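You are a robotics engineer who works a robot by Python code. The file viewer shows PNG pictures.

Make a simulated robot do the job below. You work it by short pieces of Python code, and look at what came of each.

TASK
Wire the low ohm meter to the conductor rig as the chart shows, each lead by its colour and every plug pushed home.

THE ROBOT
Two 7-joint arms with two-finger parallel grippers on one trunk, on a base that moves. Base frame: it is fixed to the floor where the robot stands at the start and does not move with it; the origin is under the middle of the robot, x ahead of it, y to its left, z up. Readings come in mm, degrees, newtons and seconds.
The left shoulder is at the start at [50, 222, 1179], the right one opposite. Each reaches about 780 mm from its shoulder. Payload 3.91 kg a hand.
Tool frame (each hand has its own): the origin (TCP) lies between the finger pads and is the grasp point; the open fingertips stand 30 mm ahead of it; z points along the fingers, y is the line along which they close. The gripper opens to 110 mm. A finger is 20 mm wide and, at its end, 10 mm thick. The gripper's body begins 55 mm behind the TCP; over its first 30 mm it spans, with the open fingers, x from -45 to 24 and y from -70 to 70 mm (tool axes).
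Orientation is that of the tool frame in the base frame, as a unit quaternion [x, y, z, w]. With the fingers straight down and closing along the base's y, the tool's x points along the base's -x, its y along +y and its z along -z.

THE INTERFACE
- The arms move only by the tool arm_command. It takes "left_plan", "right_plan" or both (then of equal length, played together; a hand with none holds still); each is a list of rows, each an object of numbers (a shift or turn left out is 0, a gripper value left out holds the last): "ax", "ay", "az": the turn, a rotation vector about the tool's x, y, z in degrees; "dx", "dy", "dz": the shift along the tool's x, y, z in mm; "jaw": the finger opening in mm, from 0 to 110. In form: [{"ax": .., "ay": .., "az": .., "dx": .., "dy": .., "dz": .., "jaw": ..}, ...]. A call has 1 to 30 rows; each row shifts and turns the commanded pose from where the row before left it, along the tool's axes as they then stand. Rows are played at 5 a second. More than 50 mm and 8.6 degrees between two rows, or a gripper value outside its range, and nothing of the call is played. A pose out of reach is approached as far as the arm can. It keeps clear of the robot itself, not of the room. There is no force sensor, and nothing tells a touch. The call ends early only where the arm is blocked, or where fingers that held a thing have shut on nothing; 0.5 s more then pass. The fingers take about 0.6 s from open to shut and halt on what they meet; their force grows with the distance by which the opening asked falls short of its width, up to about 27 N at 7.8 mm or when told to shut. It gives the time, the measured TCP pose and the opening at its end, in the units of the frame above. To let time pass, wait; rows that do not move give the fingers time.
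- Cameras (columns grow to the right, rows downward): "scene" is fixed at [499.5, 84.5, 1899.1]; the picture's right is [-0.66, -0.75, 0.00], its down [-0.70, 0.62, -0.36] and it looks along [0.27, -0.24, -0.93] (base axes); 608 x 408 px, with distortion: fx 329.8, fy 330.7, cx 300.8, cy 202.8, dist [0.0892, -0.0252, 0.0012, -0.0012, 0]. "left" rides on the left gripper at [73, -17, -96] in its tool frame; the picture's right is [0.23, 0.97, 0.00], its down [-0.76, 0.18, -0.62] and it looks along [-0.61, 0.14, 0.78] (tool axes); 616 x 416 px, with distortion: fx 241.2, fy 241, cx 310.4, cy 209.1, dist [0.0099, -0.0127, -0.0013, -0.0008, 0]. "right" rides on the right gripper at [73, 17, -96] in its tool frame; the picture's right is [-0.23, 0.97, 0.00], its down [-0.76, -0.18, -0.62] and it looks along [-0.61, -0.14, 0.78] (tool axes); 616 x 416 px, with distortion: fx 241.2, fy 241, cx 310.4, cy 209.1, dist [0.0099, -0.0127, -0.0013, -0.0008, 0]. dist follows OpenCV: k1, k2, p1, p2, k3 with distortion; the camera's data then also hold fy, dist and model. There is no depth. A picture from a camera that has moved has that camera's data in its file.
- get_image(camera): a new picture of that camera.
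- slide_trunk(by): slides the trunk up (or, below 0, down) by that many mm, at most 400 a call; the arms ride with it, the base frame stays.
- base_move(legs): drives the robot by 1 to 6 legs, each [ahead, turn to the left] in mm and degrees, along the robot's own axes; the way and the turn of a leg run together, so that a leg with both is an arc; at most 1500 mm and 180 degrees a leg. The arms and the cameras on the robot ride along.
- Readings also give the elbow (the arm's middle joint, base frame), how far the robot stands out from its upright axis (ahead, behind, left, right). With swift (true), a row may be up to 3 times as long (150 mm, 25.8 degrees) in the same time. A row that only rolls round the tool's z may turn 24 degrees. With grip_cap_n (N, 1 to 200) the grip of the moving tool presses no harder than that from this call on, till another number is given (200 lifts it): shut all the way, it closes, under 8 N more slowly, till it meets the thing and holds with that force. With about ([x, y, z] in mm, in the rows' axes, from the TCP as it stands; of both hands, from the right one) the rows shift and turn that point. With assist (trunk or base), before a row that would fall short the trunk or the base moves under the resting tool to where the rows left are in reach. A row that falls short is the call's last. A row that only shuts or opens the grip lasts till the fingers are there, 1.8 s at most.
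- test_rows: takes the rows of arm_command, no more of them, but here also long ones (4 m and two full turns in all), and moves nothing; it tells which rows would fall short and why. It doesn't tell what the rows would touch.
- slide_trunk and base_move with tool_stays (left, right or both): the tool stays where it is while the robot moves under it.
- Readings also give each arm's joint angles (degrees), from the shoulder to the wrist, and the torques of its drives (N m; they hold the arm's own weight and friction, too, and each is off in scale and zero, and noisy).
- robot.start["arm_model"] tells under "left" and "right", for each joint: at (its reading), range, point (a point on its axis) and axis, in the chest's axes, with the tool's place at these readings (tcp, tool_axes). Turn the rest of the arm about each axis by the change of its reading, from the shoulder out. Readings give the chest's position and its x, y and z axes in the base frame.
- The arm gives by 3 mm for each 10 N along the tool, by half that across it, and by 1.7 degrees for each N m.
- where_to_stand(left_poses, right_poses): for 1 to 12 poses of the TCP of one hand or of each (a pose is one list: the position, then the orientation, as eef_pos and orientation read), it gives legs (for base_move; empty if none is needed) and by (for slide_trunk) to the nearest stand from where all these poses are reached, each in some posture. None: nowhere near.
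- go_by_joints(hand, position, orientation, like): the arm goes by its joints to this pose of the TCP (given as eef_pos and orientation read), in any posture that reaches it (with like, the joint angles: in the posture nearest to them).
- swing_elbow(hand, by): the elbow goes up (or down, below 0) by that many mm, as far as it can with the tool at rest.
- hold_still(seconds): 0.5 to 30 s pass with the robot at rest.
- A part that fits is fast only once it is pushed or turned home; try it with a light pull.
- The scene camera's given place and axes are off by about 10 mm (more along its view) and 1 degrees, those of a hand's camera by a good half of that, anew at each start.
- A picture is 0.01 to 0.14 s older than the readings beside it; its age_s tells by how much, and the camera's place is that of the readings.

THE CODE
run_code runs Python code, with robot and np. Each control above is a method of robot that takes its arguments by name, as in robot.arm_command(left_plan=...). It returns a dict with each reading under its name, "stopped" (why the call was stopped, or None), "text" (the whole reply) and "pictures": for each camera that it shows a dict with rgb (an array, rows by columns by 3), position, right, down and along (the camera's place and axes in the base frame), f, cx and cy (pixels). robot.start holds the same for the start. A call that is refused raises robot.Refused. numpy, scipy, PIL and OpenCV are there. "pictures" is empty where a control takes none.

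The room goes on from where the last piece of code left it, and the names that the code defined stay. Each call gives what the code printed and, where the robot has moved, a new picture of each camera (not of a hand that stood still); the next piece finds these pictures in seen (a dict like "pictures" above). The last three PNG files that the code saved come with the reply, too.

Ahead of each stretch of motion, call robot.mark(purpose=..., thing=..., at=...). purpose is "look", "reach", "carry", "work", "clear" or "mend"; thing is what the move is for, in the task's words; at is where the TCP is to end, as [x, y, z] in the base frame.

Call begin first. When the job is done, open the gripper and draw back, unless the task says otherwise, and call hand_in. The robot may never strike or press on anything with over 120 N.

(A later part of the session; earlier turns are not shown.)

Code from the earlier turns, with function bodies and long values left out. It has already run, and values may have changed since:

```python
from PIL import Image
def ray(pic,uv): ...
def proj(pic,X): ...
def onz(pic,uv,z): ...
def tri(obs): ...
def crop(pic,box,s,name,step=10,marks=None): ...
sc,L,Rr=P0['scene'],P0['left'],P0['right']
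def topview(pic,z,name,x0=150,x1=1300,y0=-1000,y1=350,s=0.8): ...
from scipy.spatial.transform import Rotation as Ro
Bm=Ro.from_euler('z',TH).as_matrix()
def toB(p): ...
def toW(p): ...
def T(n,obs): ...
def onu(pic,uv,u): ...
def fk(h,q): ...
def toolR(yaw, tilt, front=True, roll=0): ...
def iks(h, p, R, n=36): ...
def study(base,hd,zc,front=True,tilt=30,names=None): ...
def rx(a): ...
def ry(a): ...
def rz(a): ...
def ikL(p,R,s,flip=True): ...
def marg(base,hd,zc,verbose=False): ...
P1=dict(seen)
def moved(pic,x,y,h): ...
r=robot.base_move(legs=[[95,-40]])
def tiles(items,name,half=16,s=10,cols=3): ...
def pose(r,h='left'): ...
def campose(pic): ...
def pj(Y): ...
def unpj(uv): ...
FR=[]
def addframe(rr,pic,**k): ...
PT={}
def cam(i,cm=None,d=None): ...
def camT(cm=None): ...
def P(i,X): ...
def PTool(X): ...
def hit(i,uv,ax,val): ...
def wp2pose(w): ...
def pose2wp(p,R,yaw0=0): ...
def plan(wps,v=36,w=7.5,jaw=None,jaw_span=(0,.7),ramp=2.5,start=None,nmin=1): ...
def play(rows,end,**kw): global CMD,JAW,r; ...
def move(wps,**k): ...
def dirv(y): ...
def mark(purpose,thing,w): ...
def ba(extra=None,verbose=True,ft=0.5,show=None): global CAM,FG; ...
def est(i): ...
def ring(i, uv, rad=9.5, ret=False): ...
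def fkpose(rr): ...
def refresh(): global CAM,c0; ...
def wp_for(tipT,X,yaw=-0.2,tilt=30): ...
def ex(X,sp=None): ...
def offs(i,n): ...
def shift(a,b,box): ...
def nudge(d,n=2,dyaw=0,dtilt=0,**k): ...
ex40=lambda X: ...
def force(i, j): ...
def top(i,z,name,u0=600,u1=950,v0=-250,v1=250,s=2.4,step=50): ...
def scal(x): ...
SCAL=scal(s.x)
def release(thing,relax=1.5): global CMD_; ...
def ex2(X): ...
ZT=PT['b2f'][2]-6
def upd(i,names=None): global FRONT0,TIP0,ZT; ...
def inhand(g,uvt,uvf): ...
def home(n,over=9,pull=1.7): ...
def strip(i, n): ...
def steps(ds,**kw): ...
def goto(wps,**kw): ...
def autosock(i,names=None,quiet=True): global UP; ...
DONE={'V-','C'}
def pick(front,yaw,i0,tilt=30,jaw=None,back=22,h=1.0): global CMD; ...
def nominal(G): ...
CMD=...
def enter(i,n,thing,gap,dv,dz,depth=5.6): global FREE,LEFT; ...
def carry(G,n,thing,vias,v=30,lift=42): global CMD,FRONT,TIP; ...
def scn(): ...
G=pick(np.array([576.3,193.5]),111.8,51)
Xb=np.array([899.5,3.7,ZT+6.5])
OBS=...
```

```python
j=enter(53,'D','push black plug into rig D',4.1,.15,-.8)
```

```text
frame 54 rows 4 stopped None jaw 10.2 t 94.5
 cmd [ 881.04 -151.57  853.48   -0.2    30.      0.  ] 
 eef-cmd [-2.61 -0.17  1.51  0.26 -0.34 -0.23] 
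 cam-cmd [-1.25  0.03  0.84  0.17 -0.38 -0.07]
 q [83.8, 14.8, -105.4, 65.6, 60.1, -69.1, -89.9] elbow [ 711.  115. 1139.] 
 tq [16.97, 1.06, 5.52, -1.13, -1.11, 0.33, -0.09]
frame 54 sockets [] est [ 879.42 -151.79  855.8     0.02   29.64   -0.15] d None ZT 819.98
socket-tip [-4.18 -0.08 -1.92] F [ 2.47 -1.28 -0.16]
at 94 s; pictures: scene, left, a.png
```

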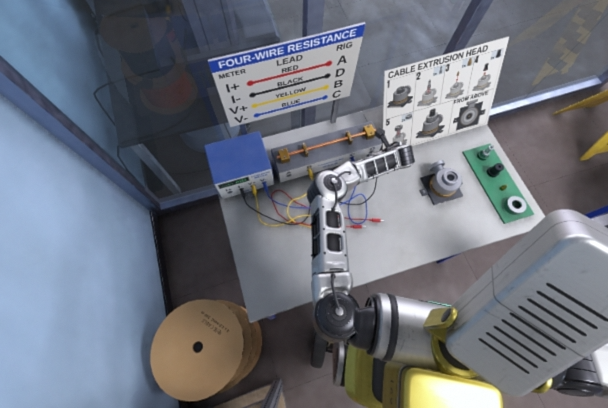

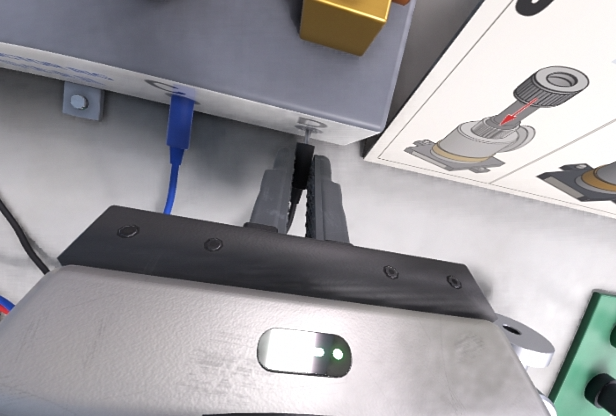

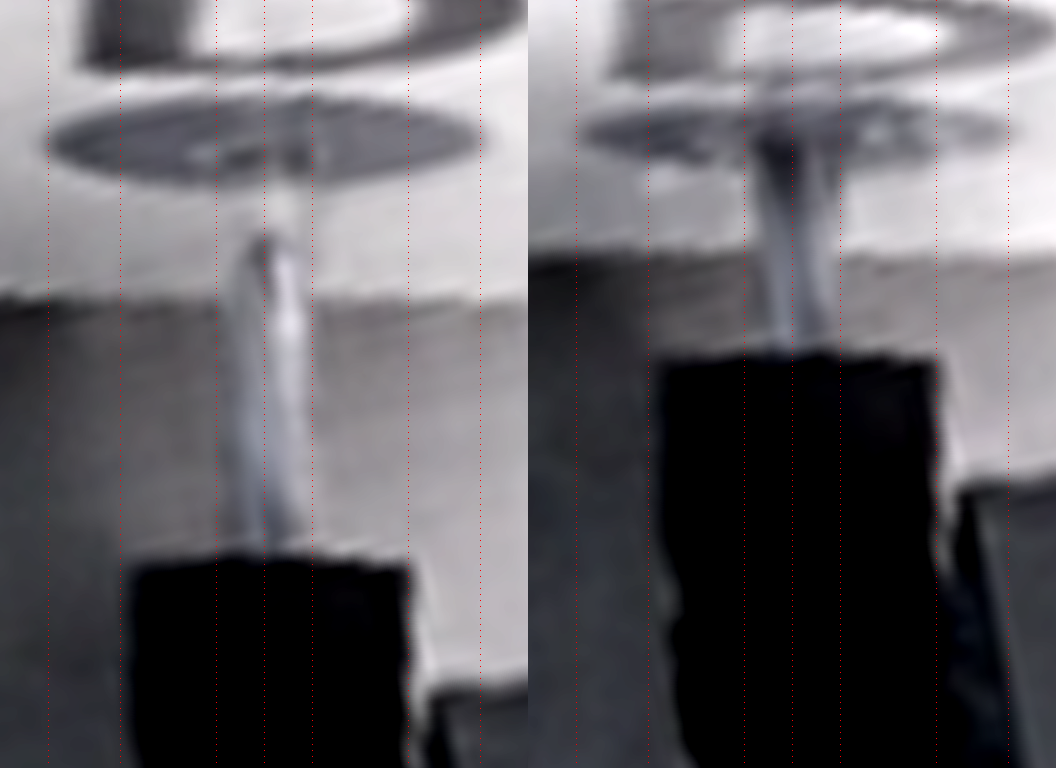

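```python
home('D',over=10,pull=2.0)
top(scn(),ZT+4,'c.png',u0=500,v0=-300,v1=420,s=1.7)
```

```text
frame 55 rows 4 stopped None jaw 10.2 t 95.5
 cmd [ 898.94 -151.57  853.88   -0.2    30.      0.  ] 
 eef-cmd [-10.02   1.02   0.6    0.19  -1.4    0.17] 
 cam-cmd [-9.54  0.75  0.26  0.04 -1.37  0.17]
 q [83.3, 13.9, -104.5, 61.3, 62.1, -68.3, -94.0] elbow [ 707.  112. 1137.] 
 tq [21.6, 5.91, 5.48, -4.1, -3.45, 1.65, -0.06]
frame 55 sockets [] est [ 889.01 -150.81  854.39   -0.08   28.62    0.17] d None ZT 819.98
socket-tip [-13.85  -0.96   0.12] F [16.43 -5.98 -1.08]
frame 56 rows 3 stopped None jaw 10.2 t 96.3
 cmd [ 886.94 -151.57  853.48   -0.2    30.      0.  ] 
 eef-cmd [ 2.1   0.9   0.63  0.36 -0.09 -0.21] 
 cam-cmd [ 1.69 -0.32  1.03  0.19 -0.2  -0.15]
 q [83.8, 14.2, -106.2, 63.2, 60.9, -67.6, -91.1] elbow [ 706.  111. 1143.] 
 tq [17.24, -0.93, 4.85, 0.15, -0.25, 0.1, -0.08]
frame 56 sockets [] est [ 888.68 -151.39  854.57    0.07   29.86   -0.18] d None ZT 819.98
socket-tip [-13.41  -0.52  -0.83] F [-2.38 -0.14  0.87]
at 96 s; pictures: scene, left, b.png, c.png
```

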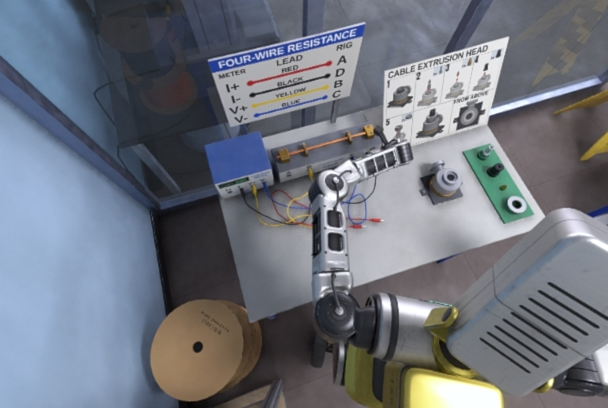

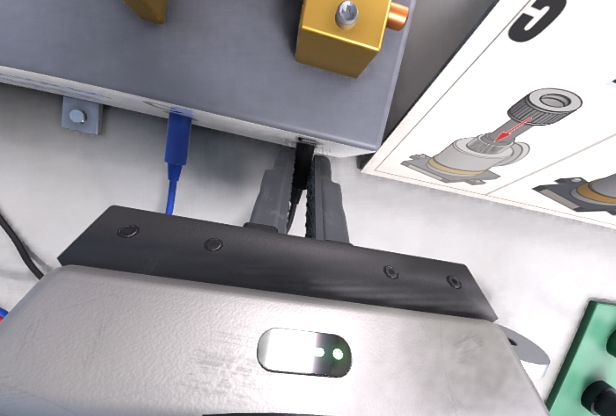

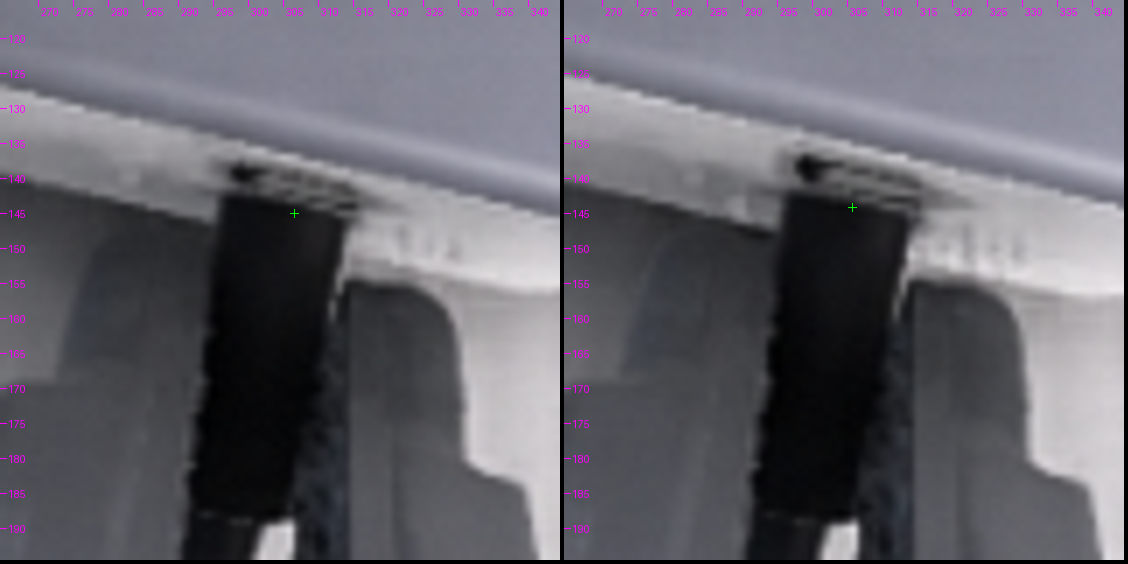

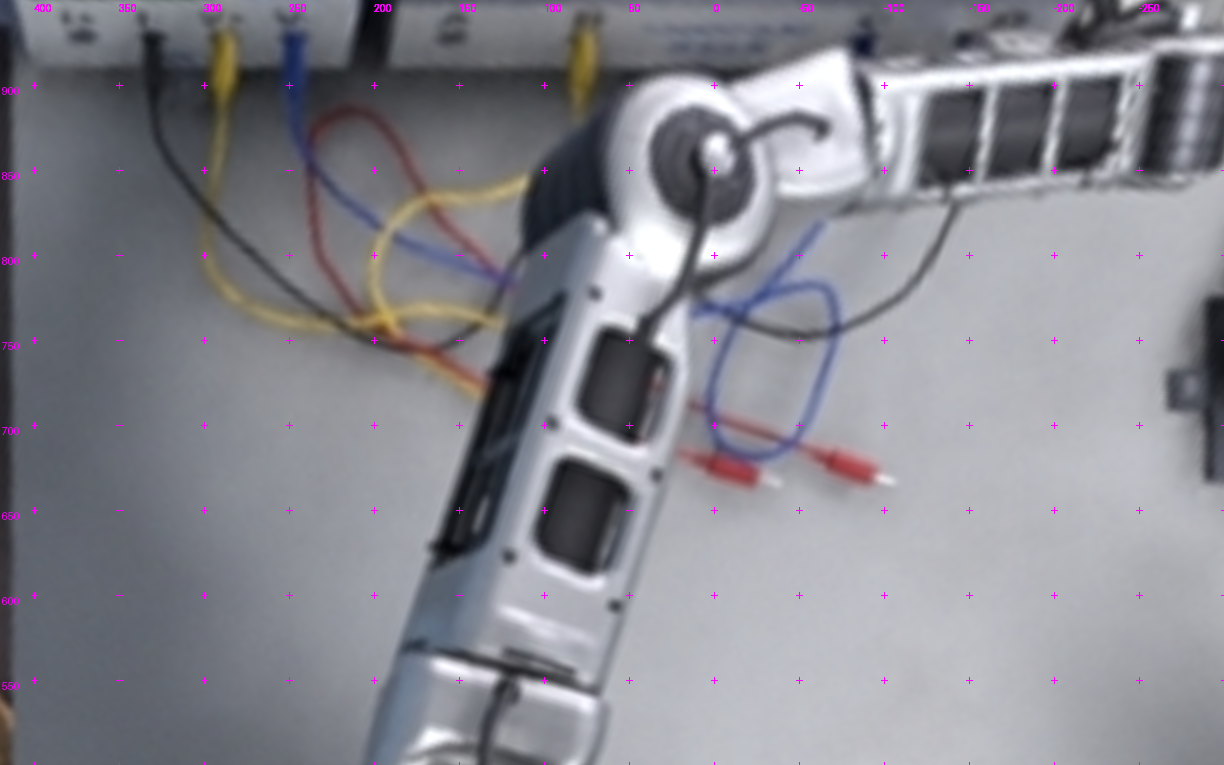

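```python
DONE.add('D')
A_=Bm.T@np.array(r['chest axes']).T;ch=toB(r['chest position'])
def ikw(w,s,flip):
    p,R=wp2pose(w);return ikL((p-ch)@A_,A_.T@R,s,flip)
print(r['left_joint angles'],[ikw(pose2wp(*CMD),s,False)[0].round() for s in (100,110)])
ws=[815,-120,915,-25,30];we=[681,-64,885,-108,30]
qa=ikw(ws,105,False)[0];qb=ikw(we,100,True)[0];print(qa,qb)
for t in np.linspace(0,1,9):
    p,R,pts=fk('left',qa+(qb-qa)*t);print((A_@(p+R@[0,0,30])+ch).round(),(A_@(p+R@[85,-10,-100])+ch).round(),(A_@pts[3]+ch).round())
print('head top',toB(tri([(dict(sc,**SCAL),(451,177)),(P1['right'],(243,228))])[0]))
for w in ([680,-72,821,-108,30],[780,0,880,-30,30],[828,159,854,0,30],[890,159,854,0,30],[677,-5,821,-103,30],[740,200,880,-40,30],[828,369,854,0,30],[890,369,854,0,30]):
    print(w,[ikw(w,s,True)[0].round() for s in (80,105)])
```

```text
[83.8, 14.2, -106.2, 63.2, 60.9, -67.6, -91.1] [array([  82.,   15., -104.,   64.,   59.,  -69.,  -92.]), array([  88.,   13., -114.,   64.,   66.,  -64.,  -89.])]
[  95.42   31.31 -109.95   98.8    60.87  -64.52  -98.93] [  88.28   52.89 -107.84  115.7   -88.52   44.69  -21.54]
[ 823. -124.  920.] [ 835. -118. 1075.] [ 724.  198. 1197.]
[ 844. -170.  956.] [ 834. -121. 1103.] [ 724.  212. 1192.]
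[ 835. -208.  996.] [ 821. -123. 1126.] [ 723.  226. 1188.]
[ 798. -230. 1026.] [ 799. -124. 1141.] [ 722.  240. 1184.]
[ 747. -232. 1035.] [ 769. -124. 1145.] [ 720.  254. 1180.]
[ 696. -215. 1018.] [ 737. -122. 1136.] [ 717.  268. 1176.]
[ 662. -179.  981.] [ 708. -115. 1115.] [ 713.  281. 1173.]
[ 655. -129.  933.] [ 689. -102. 1082.] [ 709.  295. 1170.]
[678. -72. 890.] [ 685.  -83. 1045.] [ 704.  308. 1167.]
head top [ 711.62 -327.53  919.86]
[680, -72, 821, -108, 30] [array([  54.,   49.,  -77.,  109., -104.,   56.,  -26.]), array([  84.,   47., -115.,  109.,  -93.,   35.,  -22.])]
[780, 0, 880, -30, 30] [array([  56.,   57.,  -72.,  121., -138.,   75.,   63.]), array([  95.,   55., -117.,  121., -132.,   59.,   80.])]
[828, 159, 854, 0, 30] [array([  18.,   69.,  -34.,  120., -143.,   76.,   72.]), array([  89.,   76., -117.,  120., -137.,   62.,   90.])]
[890, 159, 854, 0, 30] [array([  33.,   66.,  -45.,  105., -138.,   72.,   64.]), array([  87.,   71., -112.,  105., -130.,   57.,   80.])]
[677, -5, 821, -103, 30] [array([  37.,   61.,  -62.,  118., -107.,   57.,  -27.]), array([  82.,   62., -115.,  118.,  -99.,   35.,  -20.])]
[740, 200, 880, -40, 30] [array([ -51.,   61.,   37.,  134., -121.,   61.,   13.]), array([-102.,   75.,   74.,  134., -122.,   41.,   28.])]
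[828, 369, 854, 0, 30] [array([ -50.,   58.,   43.,  110., -127.,   60.,   30.]), array([ -88.,   71.,   63.,  110., -123.,   43.,   45.])]
[890, 369, 854, 0, 30] [array([ -33.,   67.,   28.,   96., -123.,   58.,   28.]), array([ -79.,   82.,   56.,   96., -115.,   42.,   39.])]
at 96 s; pictures: none, as the robot has not moved
```

```python
k=release('black plug in rig D',relax=2)
w0=pose2wp(*CMD)[:5];g=np.r_[672,-93,ZT+1]-22*dirv(-108)
mark('reach','first red lead plug',[*g,-108,30])
i=goto([w0+[-14,0,50,0,0],ws])
if i:
    we=[*(g+[0,0,50]-4*dirv(-108)),-108,30];p,R=wp2pose(we)
    r=robot.go_by_joints(hand='left',position=toW(p).tolist(),orientation=Ro.from_matrix(Bm@R).as_quat().tolist(),like=[float(x) for x in ikw(we,100,True)[0]])
    print(r['text']);CMD=[p,R]
    i=addframe(r,robot.get_image(camera='left')['pictures']['left'],cmd=[p,R]);upd(i,())
    top(i,ZT+6,'b.png',u0=630,u1=730,v0=-120,v1=20,s=8,step=10)
```

```text
frame 57 rows 2 stopped None jaw 24.6 t 96.7
 cmd [ 888.94 -151.57  853.48   -0.2    30.      0.  ] 
 eef-cmd [-0.06  1.16  0.94  0.04 -0.   -0.1 ] 
 cam-cmd [-0.6  -0.31  0.99 -0.13 -0.15 -0.16]
 q [83.8, 14.3, -106.2, 63.3, 60.8, -67.4, -91.4] elbow [ 706.  111. 1143.] 
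 tq [16.73, -0.85, 5.03, -1.06, -0.59, -0.1, -0.04]
frame 58 rows 6 stopped None jaw 24.6 t 98.3
 cmd [ 815. -120.  915.  -25.   30.    0.] 
 eef-cmd [-1.19  1.05  2.35  0.    0.28 -0.22] 
 cam-cmd [-1.26  0.43  2.02  0.04  0.2  -0.03]
 q [92.2, 32.4, -105.4, 99.2, 58.8, -67.2, -100.3] elbow [ 724.  208. 1183.] 
 tq [14.78, 0.87, 6.59, -0.46, -0.42, 0.18, -0.1]
t: 102.2
left_eef_pos: [598.1, -334.7, 903.2]
left_orientation: [-0.393, 0.882, -0.105, -0.238]
left_gripper_width: 24.6
left_joint angles: [84.0, 52.0, -105.3, 114.3, -90.8, 44.9, -21.5]
left_joint torques: [11.5, 0.72, 6.06, 0.77, 0.2, -0.59, -0.11]
left_elbow: [766.6, -10.8, 1153.4]
right_eef_pos: [187.8, -547.3, 1056.7]
right_orientation: [0.439, 0.898, 0.0, 0.0]
right_gripper_width: 110.0
right_joint angles: [-13.7, 100.0, 23.8, 126.6, -76.3, 92.0, -139.8]
right_joint torques: [7.11, 7.61, 6.78, -1.38, -0.02, -0.01, 0.12]
right_elbow: [-87.7, -470.1, 1233.0]
trunk travel left (down, up): [-421.0, 61.0]
robot x, y, heading: [262.6, -87.2, -51.9]
stands out: [453.0, 293.0, 511.0, 582.0]
chest position: [264.2, -88.4, 1178.8]
chest axes: [[0.6161, -0.7877, 0.0], [0.7877, 0.6161, 0.0], [0.0, 0.0, 1.0]]
frame 59 sockets [] est [ 679.92  -67.86  871.72 -108.09   30.05   -0.07] d None ZT 819.98
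at 102 s; pictures: scene, left, b.png
```

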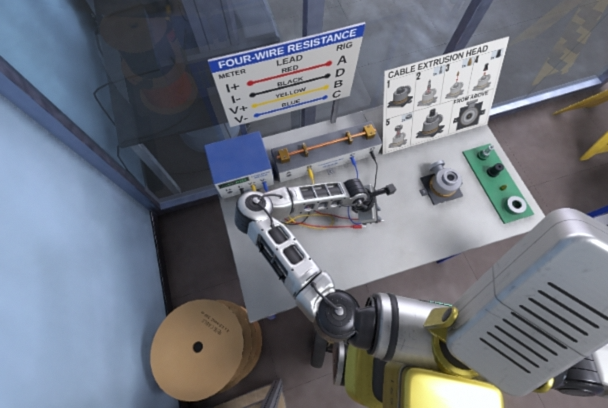

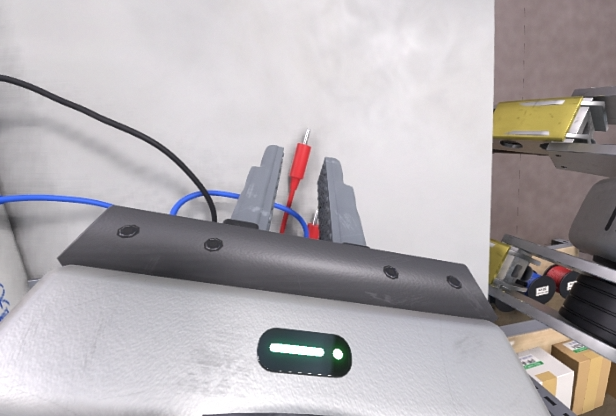

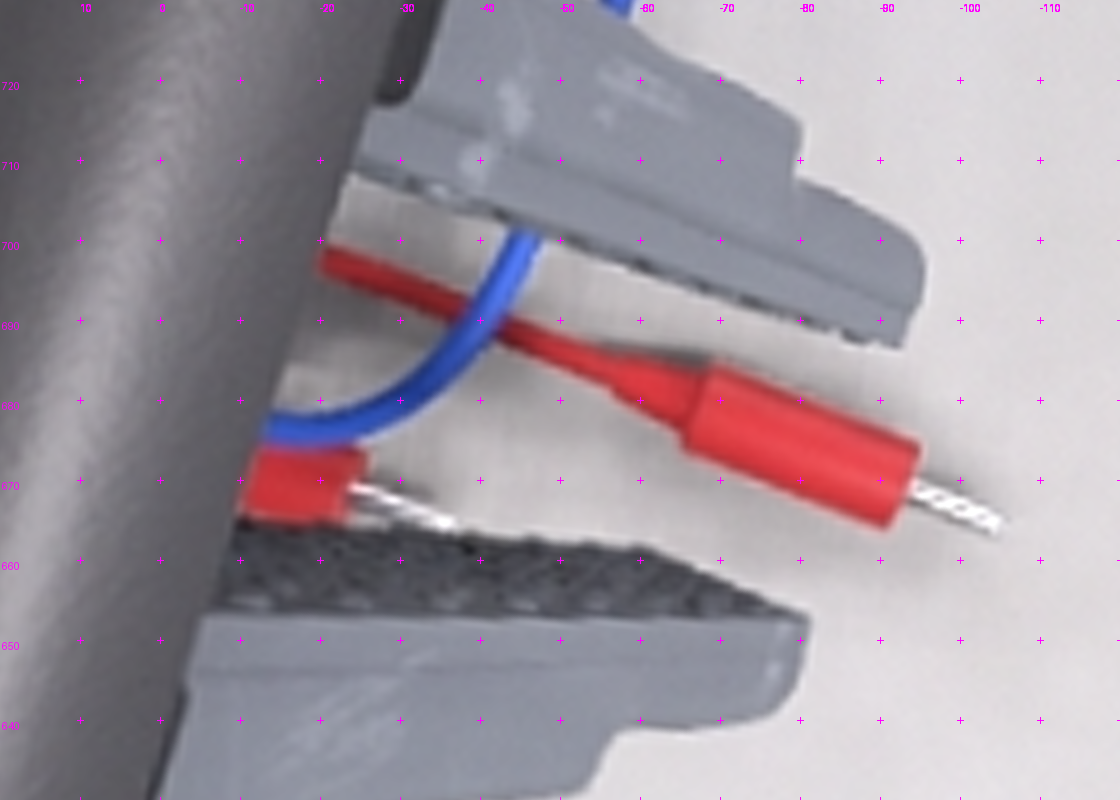

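```python
G=pick(np.array([669.2,-93.2]),-110.7,59);upd(G,())
if 9<r['left_gripper_width']<11.5: i=carry(G,'A','red lead plug to rig A',[[775,-55,895,-55,30],[805,115,895,-3,30]],lift=30)
top(scn(),ZT+4,'c.png',u0=500,v0=-300,v1=420,s=1.7)
```

```text
frame 60 rows 8 stopped None jaw 10.3 t 104.7
 cmd [ 676.98  -72.62  820.98 -110.7    30.      0.  ] 
 eef-cmd [ 0.12 -0.34 -0.74  0.02  0.14 -0.02] 
 cam-cmd [-0.1  -0.57 -1.97 -0.02  0.03  0.08]
 q [77.6, 48.3, -106.9, 108.5, -93.2, 40.3, -26.4] elbow [ 705.  289. 1125.] 
 tq [11.64, 1.28, 5.44, 1.09, 0.18, -0.49, -0.06]
frame 60 sockets [] est [ 676.81  -73.01  819.81 -110.7    30.08    0.03] d None ZT 819.98
frame 61 rows 20 stopped None jaw 10.3 t 109.0
 cmd [872.9  158.71 853.48  -0.2   30.     0.  ] 
 eef-cmd [-1.68 -0.73  1.14 -0.03  0.08  0.18] 
 cam-cmd [-0.82 -1.2   1.02 -0.09 -0.02  0.1 ]
 q [77.9, 73.0, -101.2, 109.5, -133.3, 61.1, 80.1] elbow [ 646.  394. 1154.] 
 tq [9.67, 2.76, 6.49, 0.2, -0.62, 0.02, -0.07]
frame 61 sockets ['A'] est [872.11 158.11 854.6   -0.25  30.03   0.14] d [ 0.09  0.18  0.01  0.   -0.    0.  ] ZT 819.97
socket-tip [ 4.75  0.62 -1.74]
at 109 s; pictures: scene, left, a.png, b.png, c.png
```

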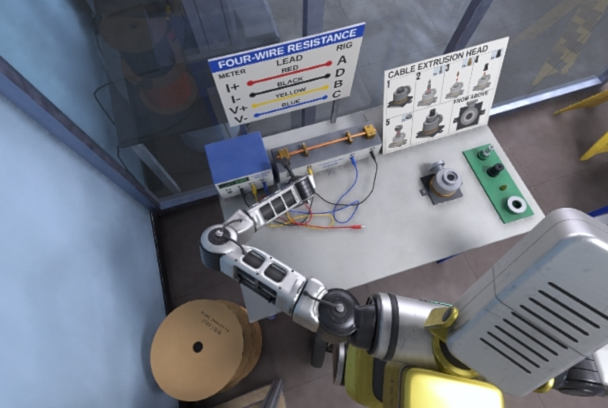

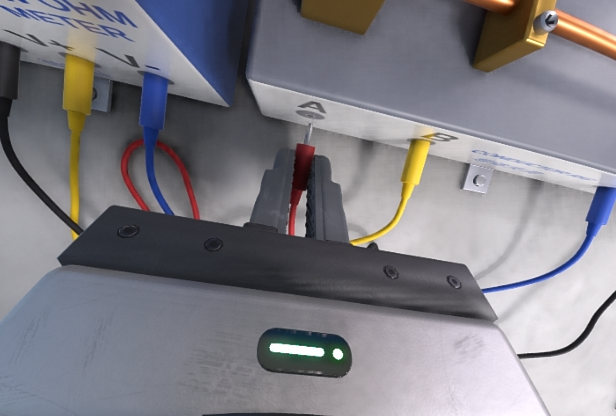

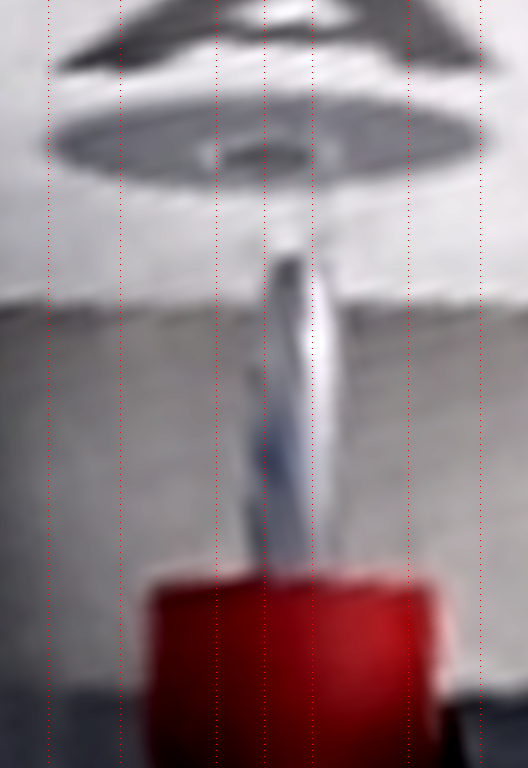

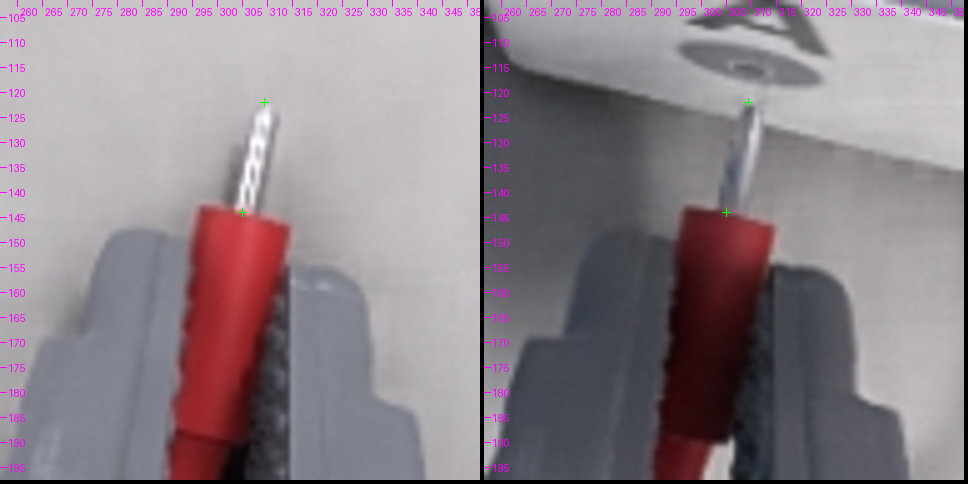

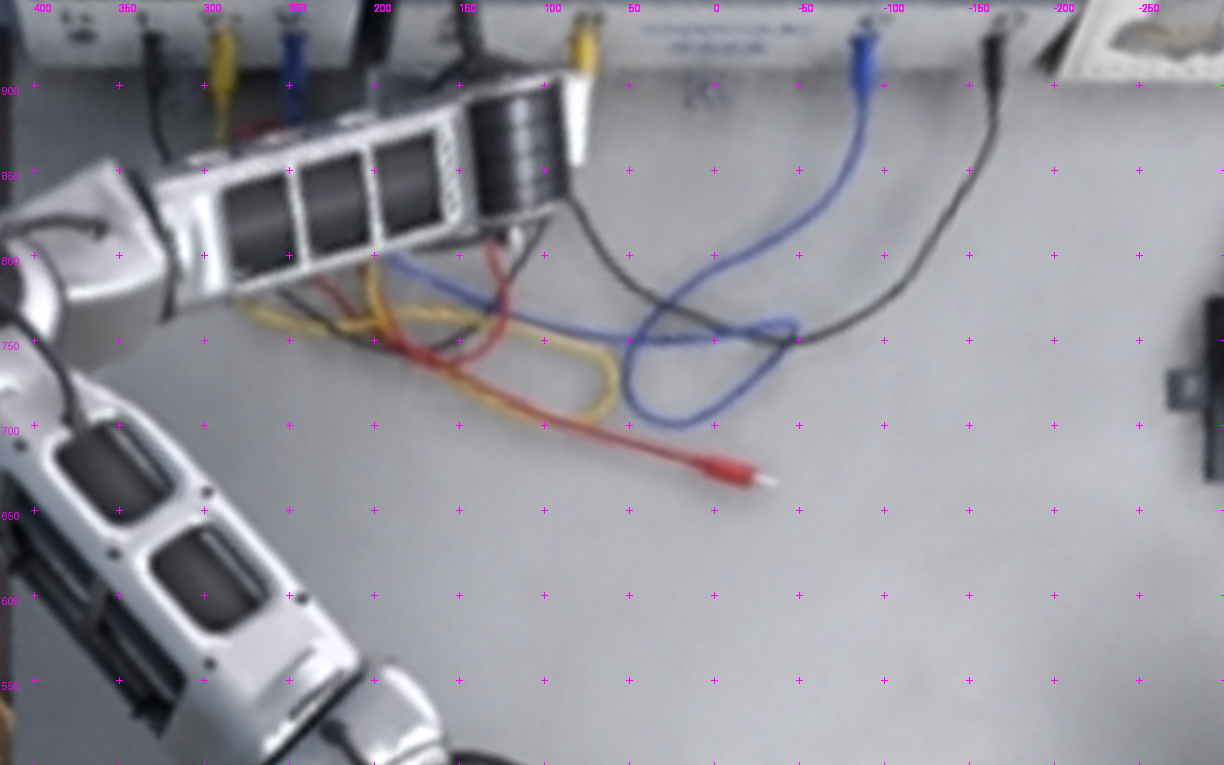

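```python
i=steps([[1.5,1.0,-.9],[1.3,0,0]]);upd(i);TIP,FRONT=nominal(G);print('socket-tip',offs(i,'A'))
Image.fromarray(strip(i,'A')).save('a.png')
tiles([(FR[k]['pic'],P(k,PT[n])[0],P(k,[PT[m] for m in ('bolt','rtabl','mbr','rigbl','tabr')])) for k in (61,i) for n in ('bolt','tabr','mbr')],'b.png',half=22,s=8)
```

```text
frame 62 rows 2 stopped None jaw 10.3 t 109.9
 cmd [875.7  159.71 852.58  -0.2   30.     0.  ] 
 eef-cmd [ 1.26 -0.94  1.06  0.09  0.2   0.17] 
 cam-cmd [-0.67  0.13  0.39 -0.15  0.02  0.25]
 q [77.7, 72.9, -101.1, 108.8, -133.1, 60.6, 79.7] elbow [ 646.  394. 1154.] 
 tq [9.9, 2.25, 6.37, 0.51, -0.43, -0.02, -0.12]
frame 62 sockets ['A'] est [875.58 159.54 853.25  -0.23  30.1    0.21] d [-0.24  0.21 -0.06  0.    0.    0.  ] ZT 820.0
socket-tip [ 1.34 -0.86 -0.41]
at 110 s; pictures: scene, left, a.png, b.png
```

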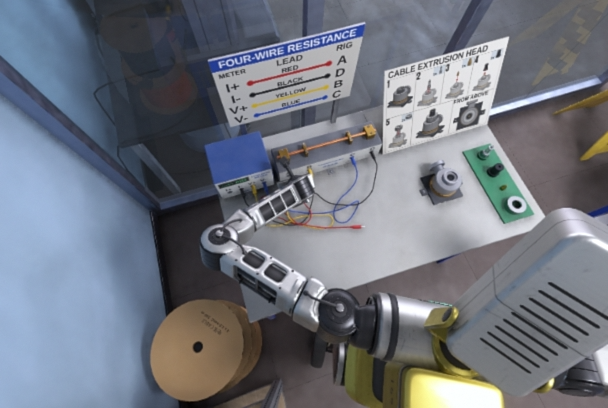

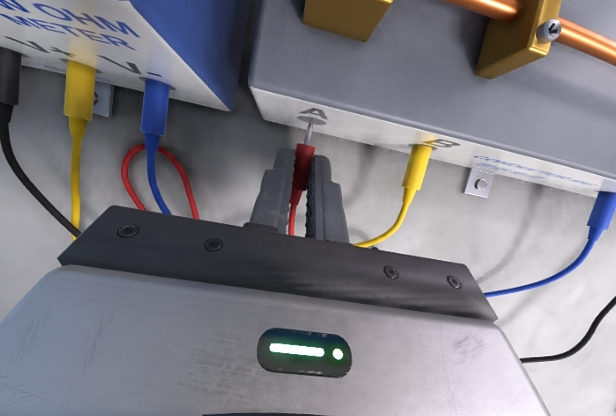

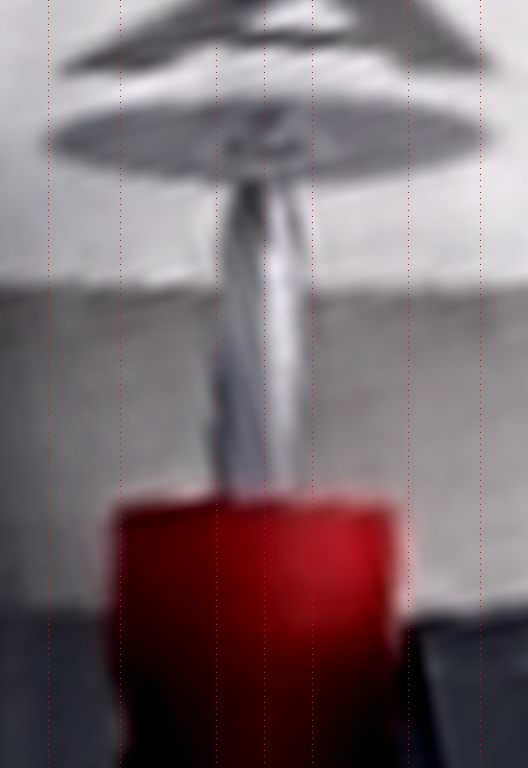

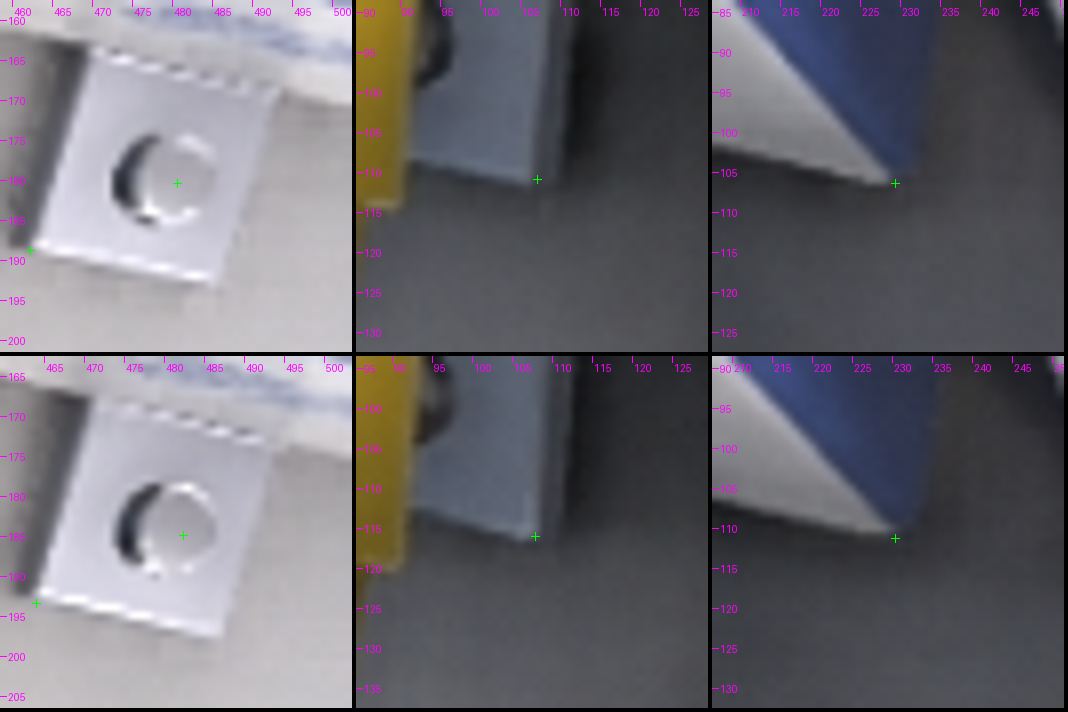

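```python
FREE=62;mark('work','push red plug into rig A',wp_for(FRONT,PT['A']))
j=steps([[.7,-.25,.3],[2.5,0,0],[4,0,0]]);upd(j,());LEFT=7.9
print('socket-tip',offs(j,'A'),'F',force(j,62))
Image.fromarray(np.hstack([strip(62,'A'),strip(j,'A')])).save('a.png')
```

```text
frame 63 rows 3 stopped None jaw 10.3 t 110.8
 cmd [882.9  159.46 852.88  -0.2   30.     0.  ] 
 eef-cmd [-3.   -0.39  0.92 -0.18 -0.12  0.05] 
 cam-cmd [-1.8  -0.58 -0.11 -0.31 -0.23  0.07]
 q [77.7, 72.3, -100.9, 107.2, -132.2, 60.1, 78.5] elbow [ 647.  396. 1152.] 
 tq [10.57, 2.92, 6.66, -0.55, -0.85, -0.1, -0.06]
frame 63 sockets [] est [880.75 159.19 853.09  -0.44  29.83   0.06] d None ZT 820.0
socket-tip [-3.86 -0.39 -0.08] F [ 3.37  0.17 -1.04]
at 111 s; pictures: scene, left, a.png
```

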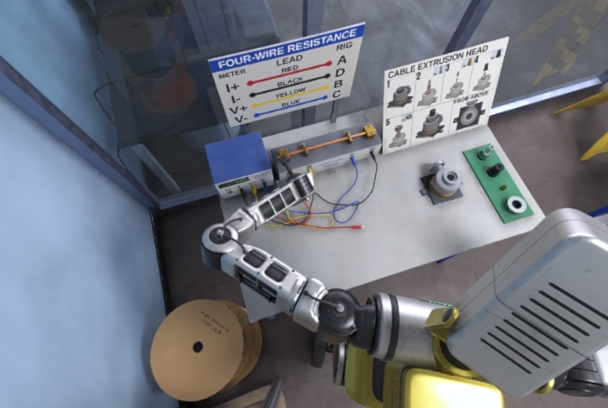

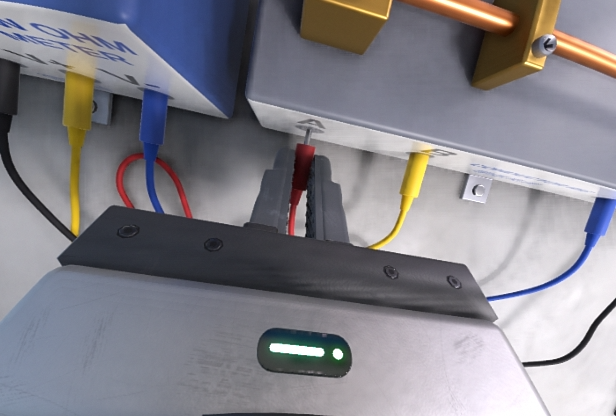

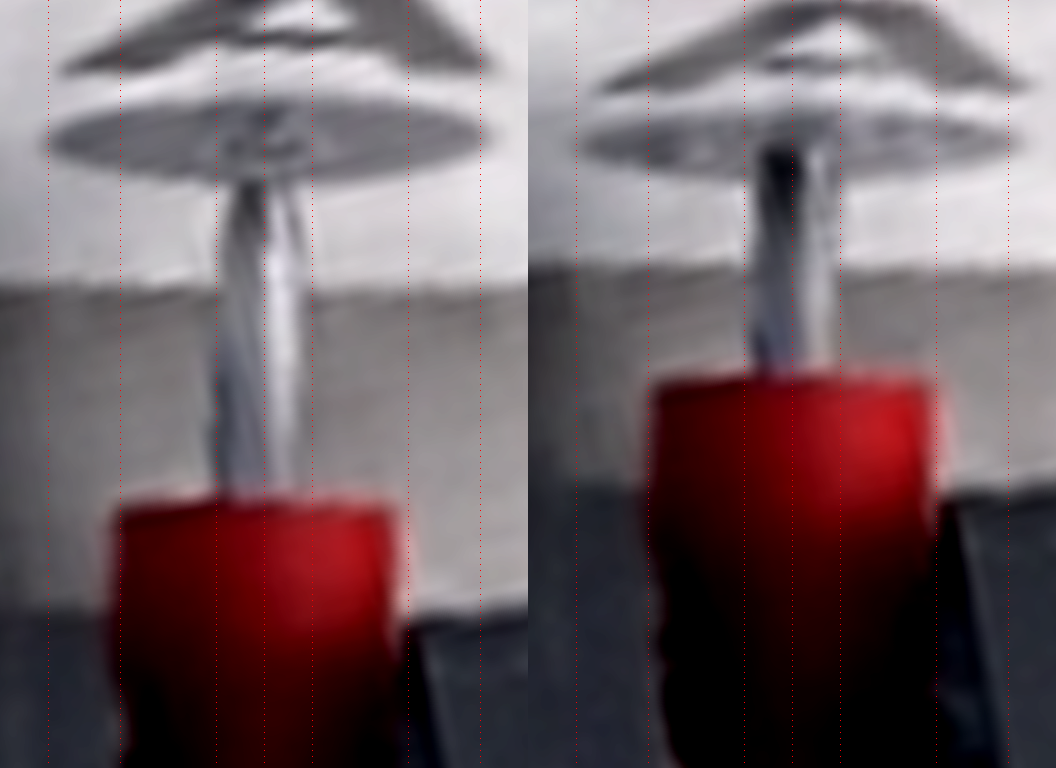

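```python
home('A',over=10,pull=2.0)
```

```text
frame 64 rows 4 stopped None jaw 10.3 t 111.9
 cmd [900.8  159.46 853.28  -0.2   30.     0.  ] 
 eef-cmd [-9.59 -1.07  1.34 -0.19 -0.9   0.25] 
 cam-cmd [-10.25   0.15   1.1   -0.18  -0.86   0.2 ]
 q [78.0, 71.0, -100.4, 103.9, -129.6, 59.5, 75.7] elbow [ 656.  389. 1149.] 
 tq [14.33, 2.97, 9.01, -3.07, -2.86, -0.92, -0.15]
frame 64 sockets [] est [891.56 159.14 854.17  -0.38  29.12   0.22] d None ZT 820.0
socket-tip [-14.75  -0.37  -0.72] F [15.29 -1.01 -1.13]
frame 65 rows 3 stopped None jaw 10.3 t 112.6
 cmd [888.8  159.46 852.88  -0.2   30.     0.  ] 
 eef-cmd [ 1.6  -0.62  0.55 -0.19  0.12 -0.01] 
 cam-cmd [ 2.57 -0.66  0.18 -0.21  0.08  0.08]
 q [77.5, 71.7, -100.2, 105.3, -131.6, 59.4, 77.2] elbow [ 654.  389. 1153.] 
 tq [8.81, 3.84, 5.84, 0.93, -0.09, 0.38, 0.0]
frame 65 sockets [] est [890.67 159.03 853.24  -0.4   30.1    0.04] d None ZT 820.0
socket-tip [-13.75  -0.26  -0.4 ] F [-3.02  1.48  0.81]
at 113 s; pictures: scene, left, b.png
```

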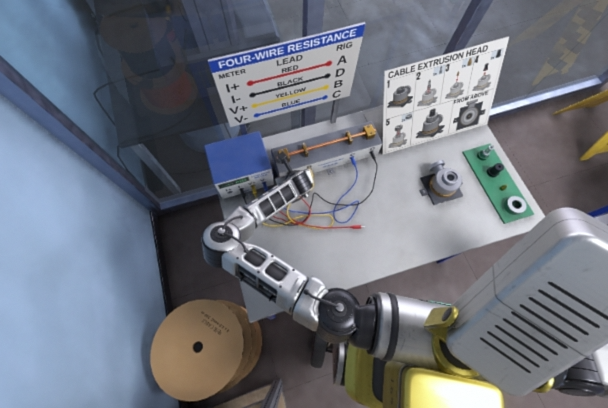

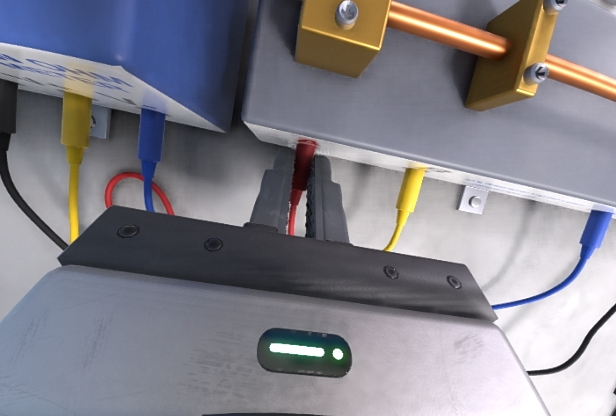

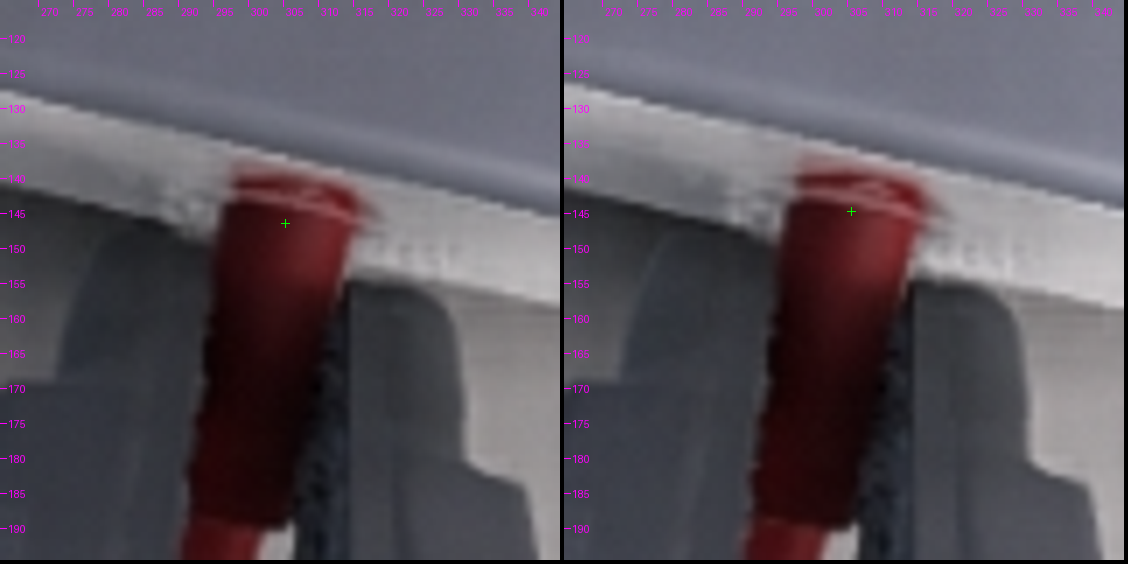

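```python
DONE.add('A');k=release('red plug in rig A',relax=2)
w0=pose2wp(*CMD)[:5];g=np.r_[670,-23.5,ZT+1]-22*dirv(-106)
mark('reach','second red lead plug',[*g,-106,30])
i=goto([w0+[-14,0,50,0,0],[790,100,915,-30,30],[690,15,895,-101,30],[*(g+[0,0,27]-4*dirv(-106)),-106,30]])
if i:
    upd(i,());top(i,ZT+6,'b.png',u0=625,u1=725,v0=-50,v1=50,s=9,step=10)
```

```text
frame 66 rows 2 stopped None jaw 24.4 t 113.1
 cmd [890.8  159.46 852.88  -0.2   30.     0.  ] 
 eef-cmd [-0.16  1.72  0.86  0.3   0.2  -0.  ] 
 cam-cmd [ 0.27  1.35  0.29  0.24  0.12 -0.03]
 q [77.3, 71.6, -100.1, 105.1, -131.7, 59.6, 77.7] elbow [ 653.  393. 1150.] 
 tq [10.11, 2.56, 6.18, 0.14, -0.32, -0.19, -0.09]
frame 67 rows 17 stopped None jaw 24.4 t 117.0
 cmd [ 677.17    1.49  848.   -106.     30.     -0.  ] 
 eef-cmd [-0.32 -0.12  0.62  0.08  0.03 -0.08] 
 cam-cmd [ 2.11 -0.5   0.41 -0.04 -0.02 -0.02]
 q [78.1, 65.4, -104.9, 120.2, -94.0, 42.9, -27.3] elbow [ 670.  368. 1145.] 
 tq [8.86, 2.86, 5.37, 1.04, 0.11, -0.55, -0.1]
frame 67 sockets [] est [ 678.05    1.31  848.32 -105.98   30.     -0.05] d None ZT 820.0
at 117 s; pictures: scene, left, b.png
```

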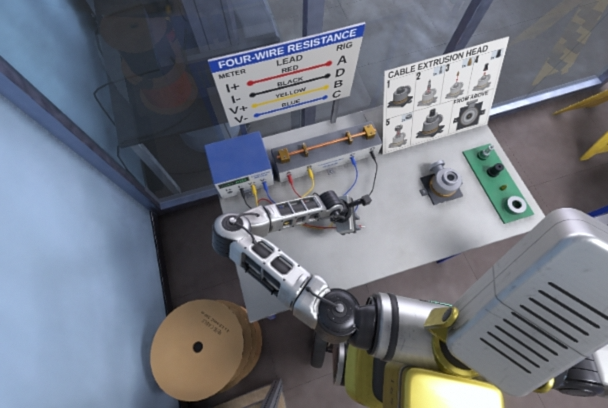

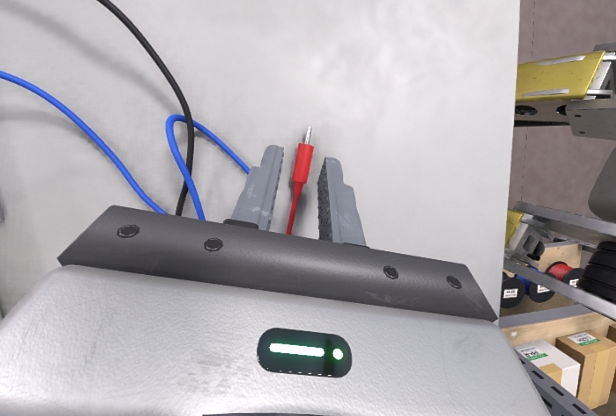

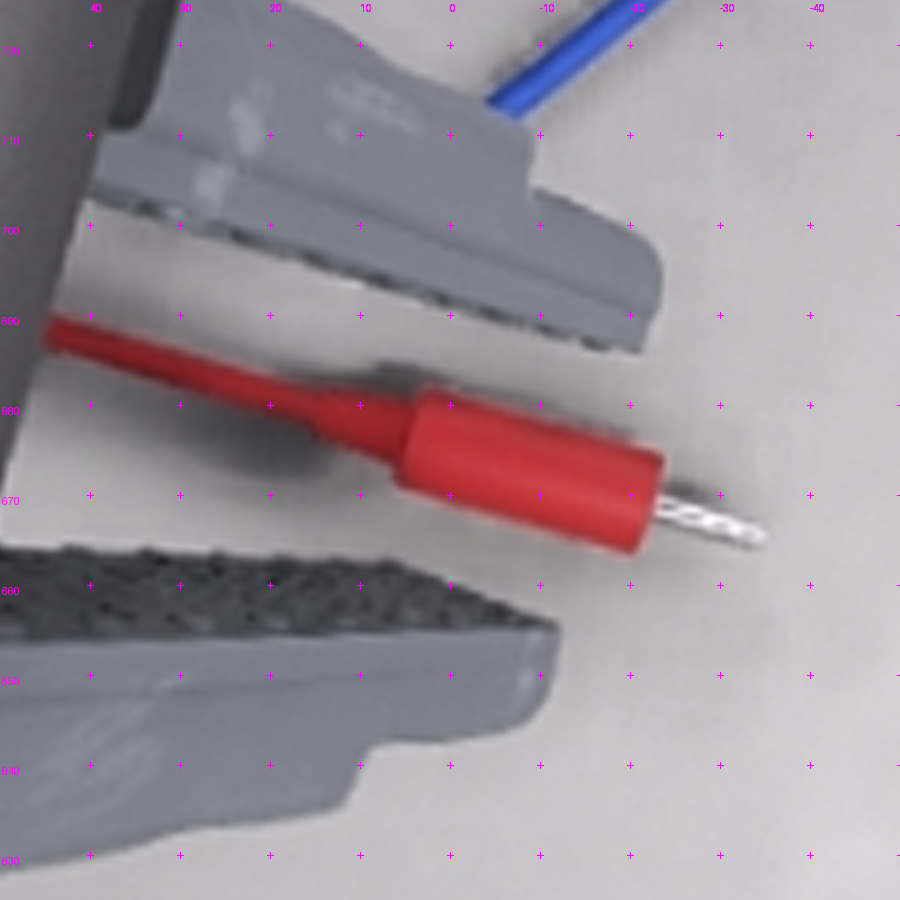

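```python
G=pick(np.array([668.9,-22.5]),-105.5,67,h=1.4);upd(G,())
if 9<r['left_gripper_width']<11.5: i=carry(G,'I+','red lead plug to meter I+',[[775,40,895,-55,30],[805,345,895,-3,30]],lift=34,v=34)
top(scn(),ZT+4,'c.png',u0=500,v0=-300,v1=420,s=1.7)
```

```text
frame 68 rows 6 stopped None jaw 10.6 t 118.6
 cmd [ 674.78   -1.3   821.4  -105.5    30.      0.  ] 
 eef-cmd [ 1.02 -0.39  0.62  0.24  0.01  0.  ] 
 cam-cmd [ 0.83  2.09  0.12  0.21 -0.08 -0.06]
 q [74.5, 63.3, -106.1, 118.0, -97.9, 39.5, -25.7] elbow [ 670.  359. 1133.] 
 tq [9.24, 2.46, 5.17, 1.1, 0.24, -0.47, -0.11]
frame 68 sockets [] est [ 675.28   -0.53  821.41 -105.28   29.96   -0.03] d None ZT 820.0
frame 69 rows 20 stopped None jaw 10.6 t 123.0
 cmd [873.44 368.79 855.04  -0.2   30.     0.  ] 
 eef-cmd [ 0.42 -0.32  0.32 -0.28  0.34  0.18] 
 cam-cmd [-0.48 -2.15  0.47 -0.33  0.23  0.28]
 q [79.5, 99.7, -106.3, 100.6, -116.4, 38.9, 43.8] elbow [ 536.  475. 1180.] 
 tq [3.49, 3.15, 5.83, 0.0, -0.3, -0.47, -0.03]
frame 69 sockets ['I+'] est [872.77 367.89 854.86  -0.5   30.28   0.23] d [-0.38  0.28 -0.1   0.    0.01  0.01] ZT 820.11
socket-tip [ 4.81  1.04 -0.57]
at 123 s; pictures: scene, left, a.png, b.png, c.png
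```

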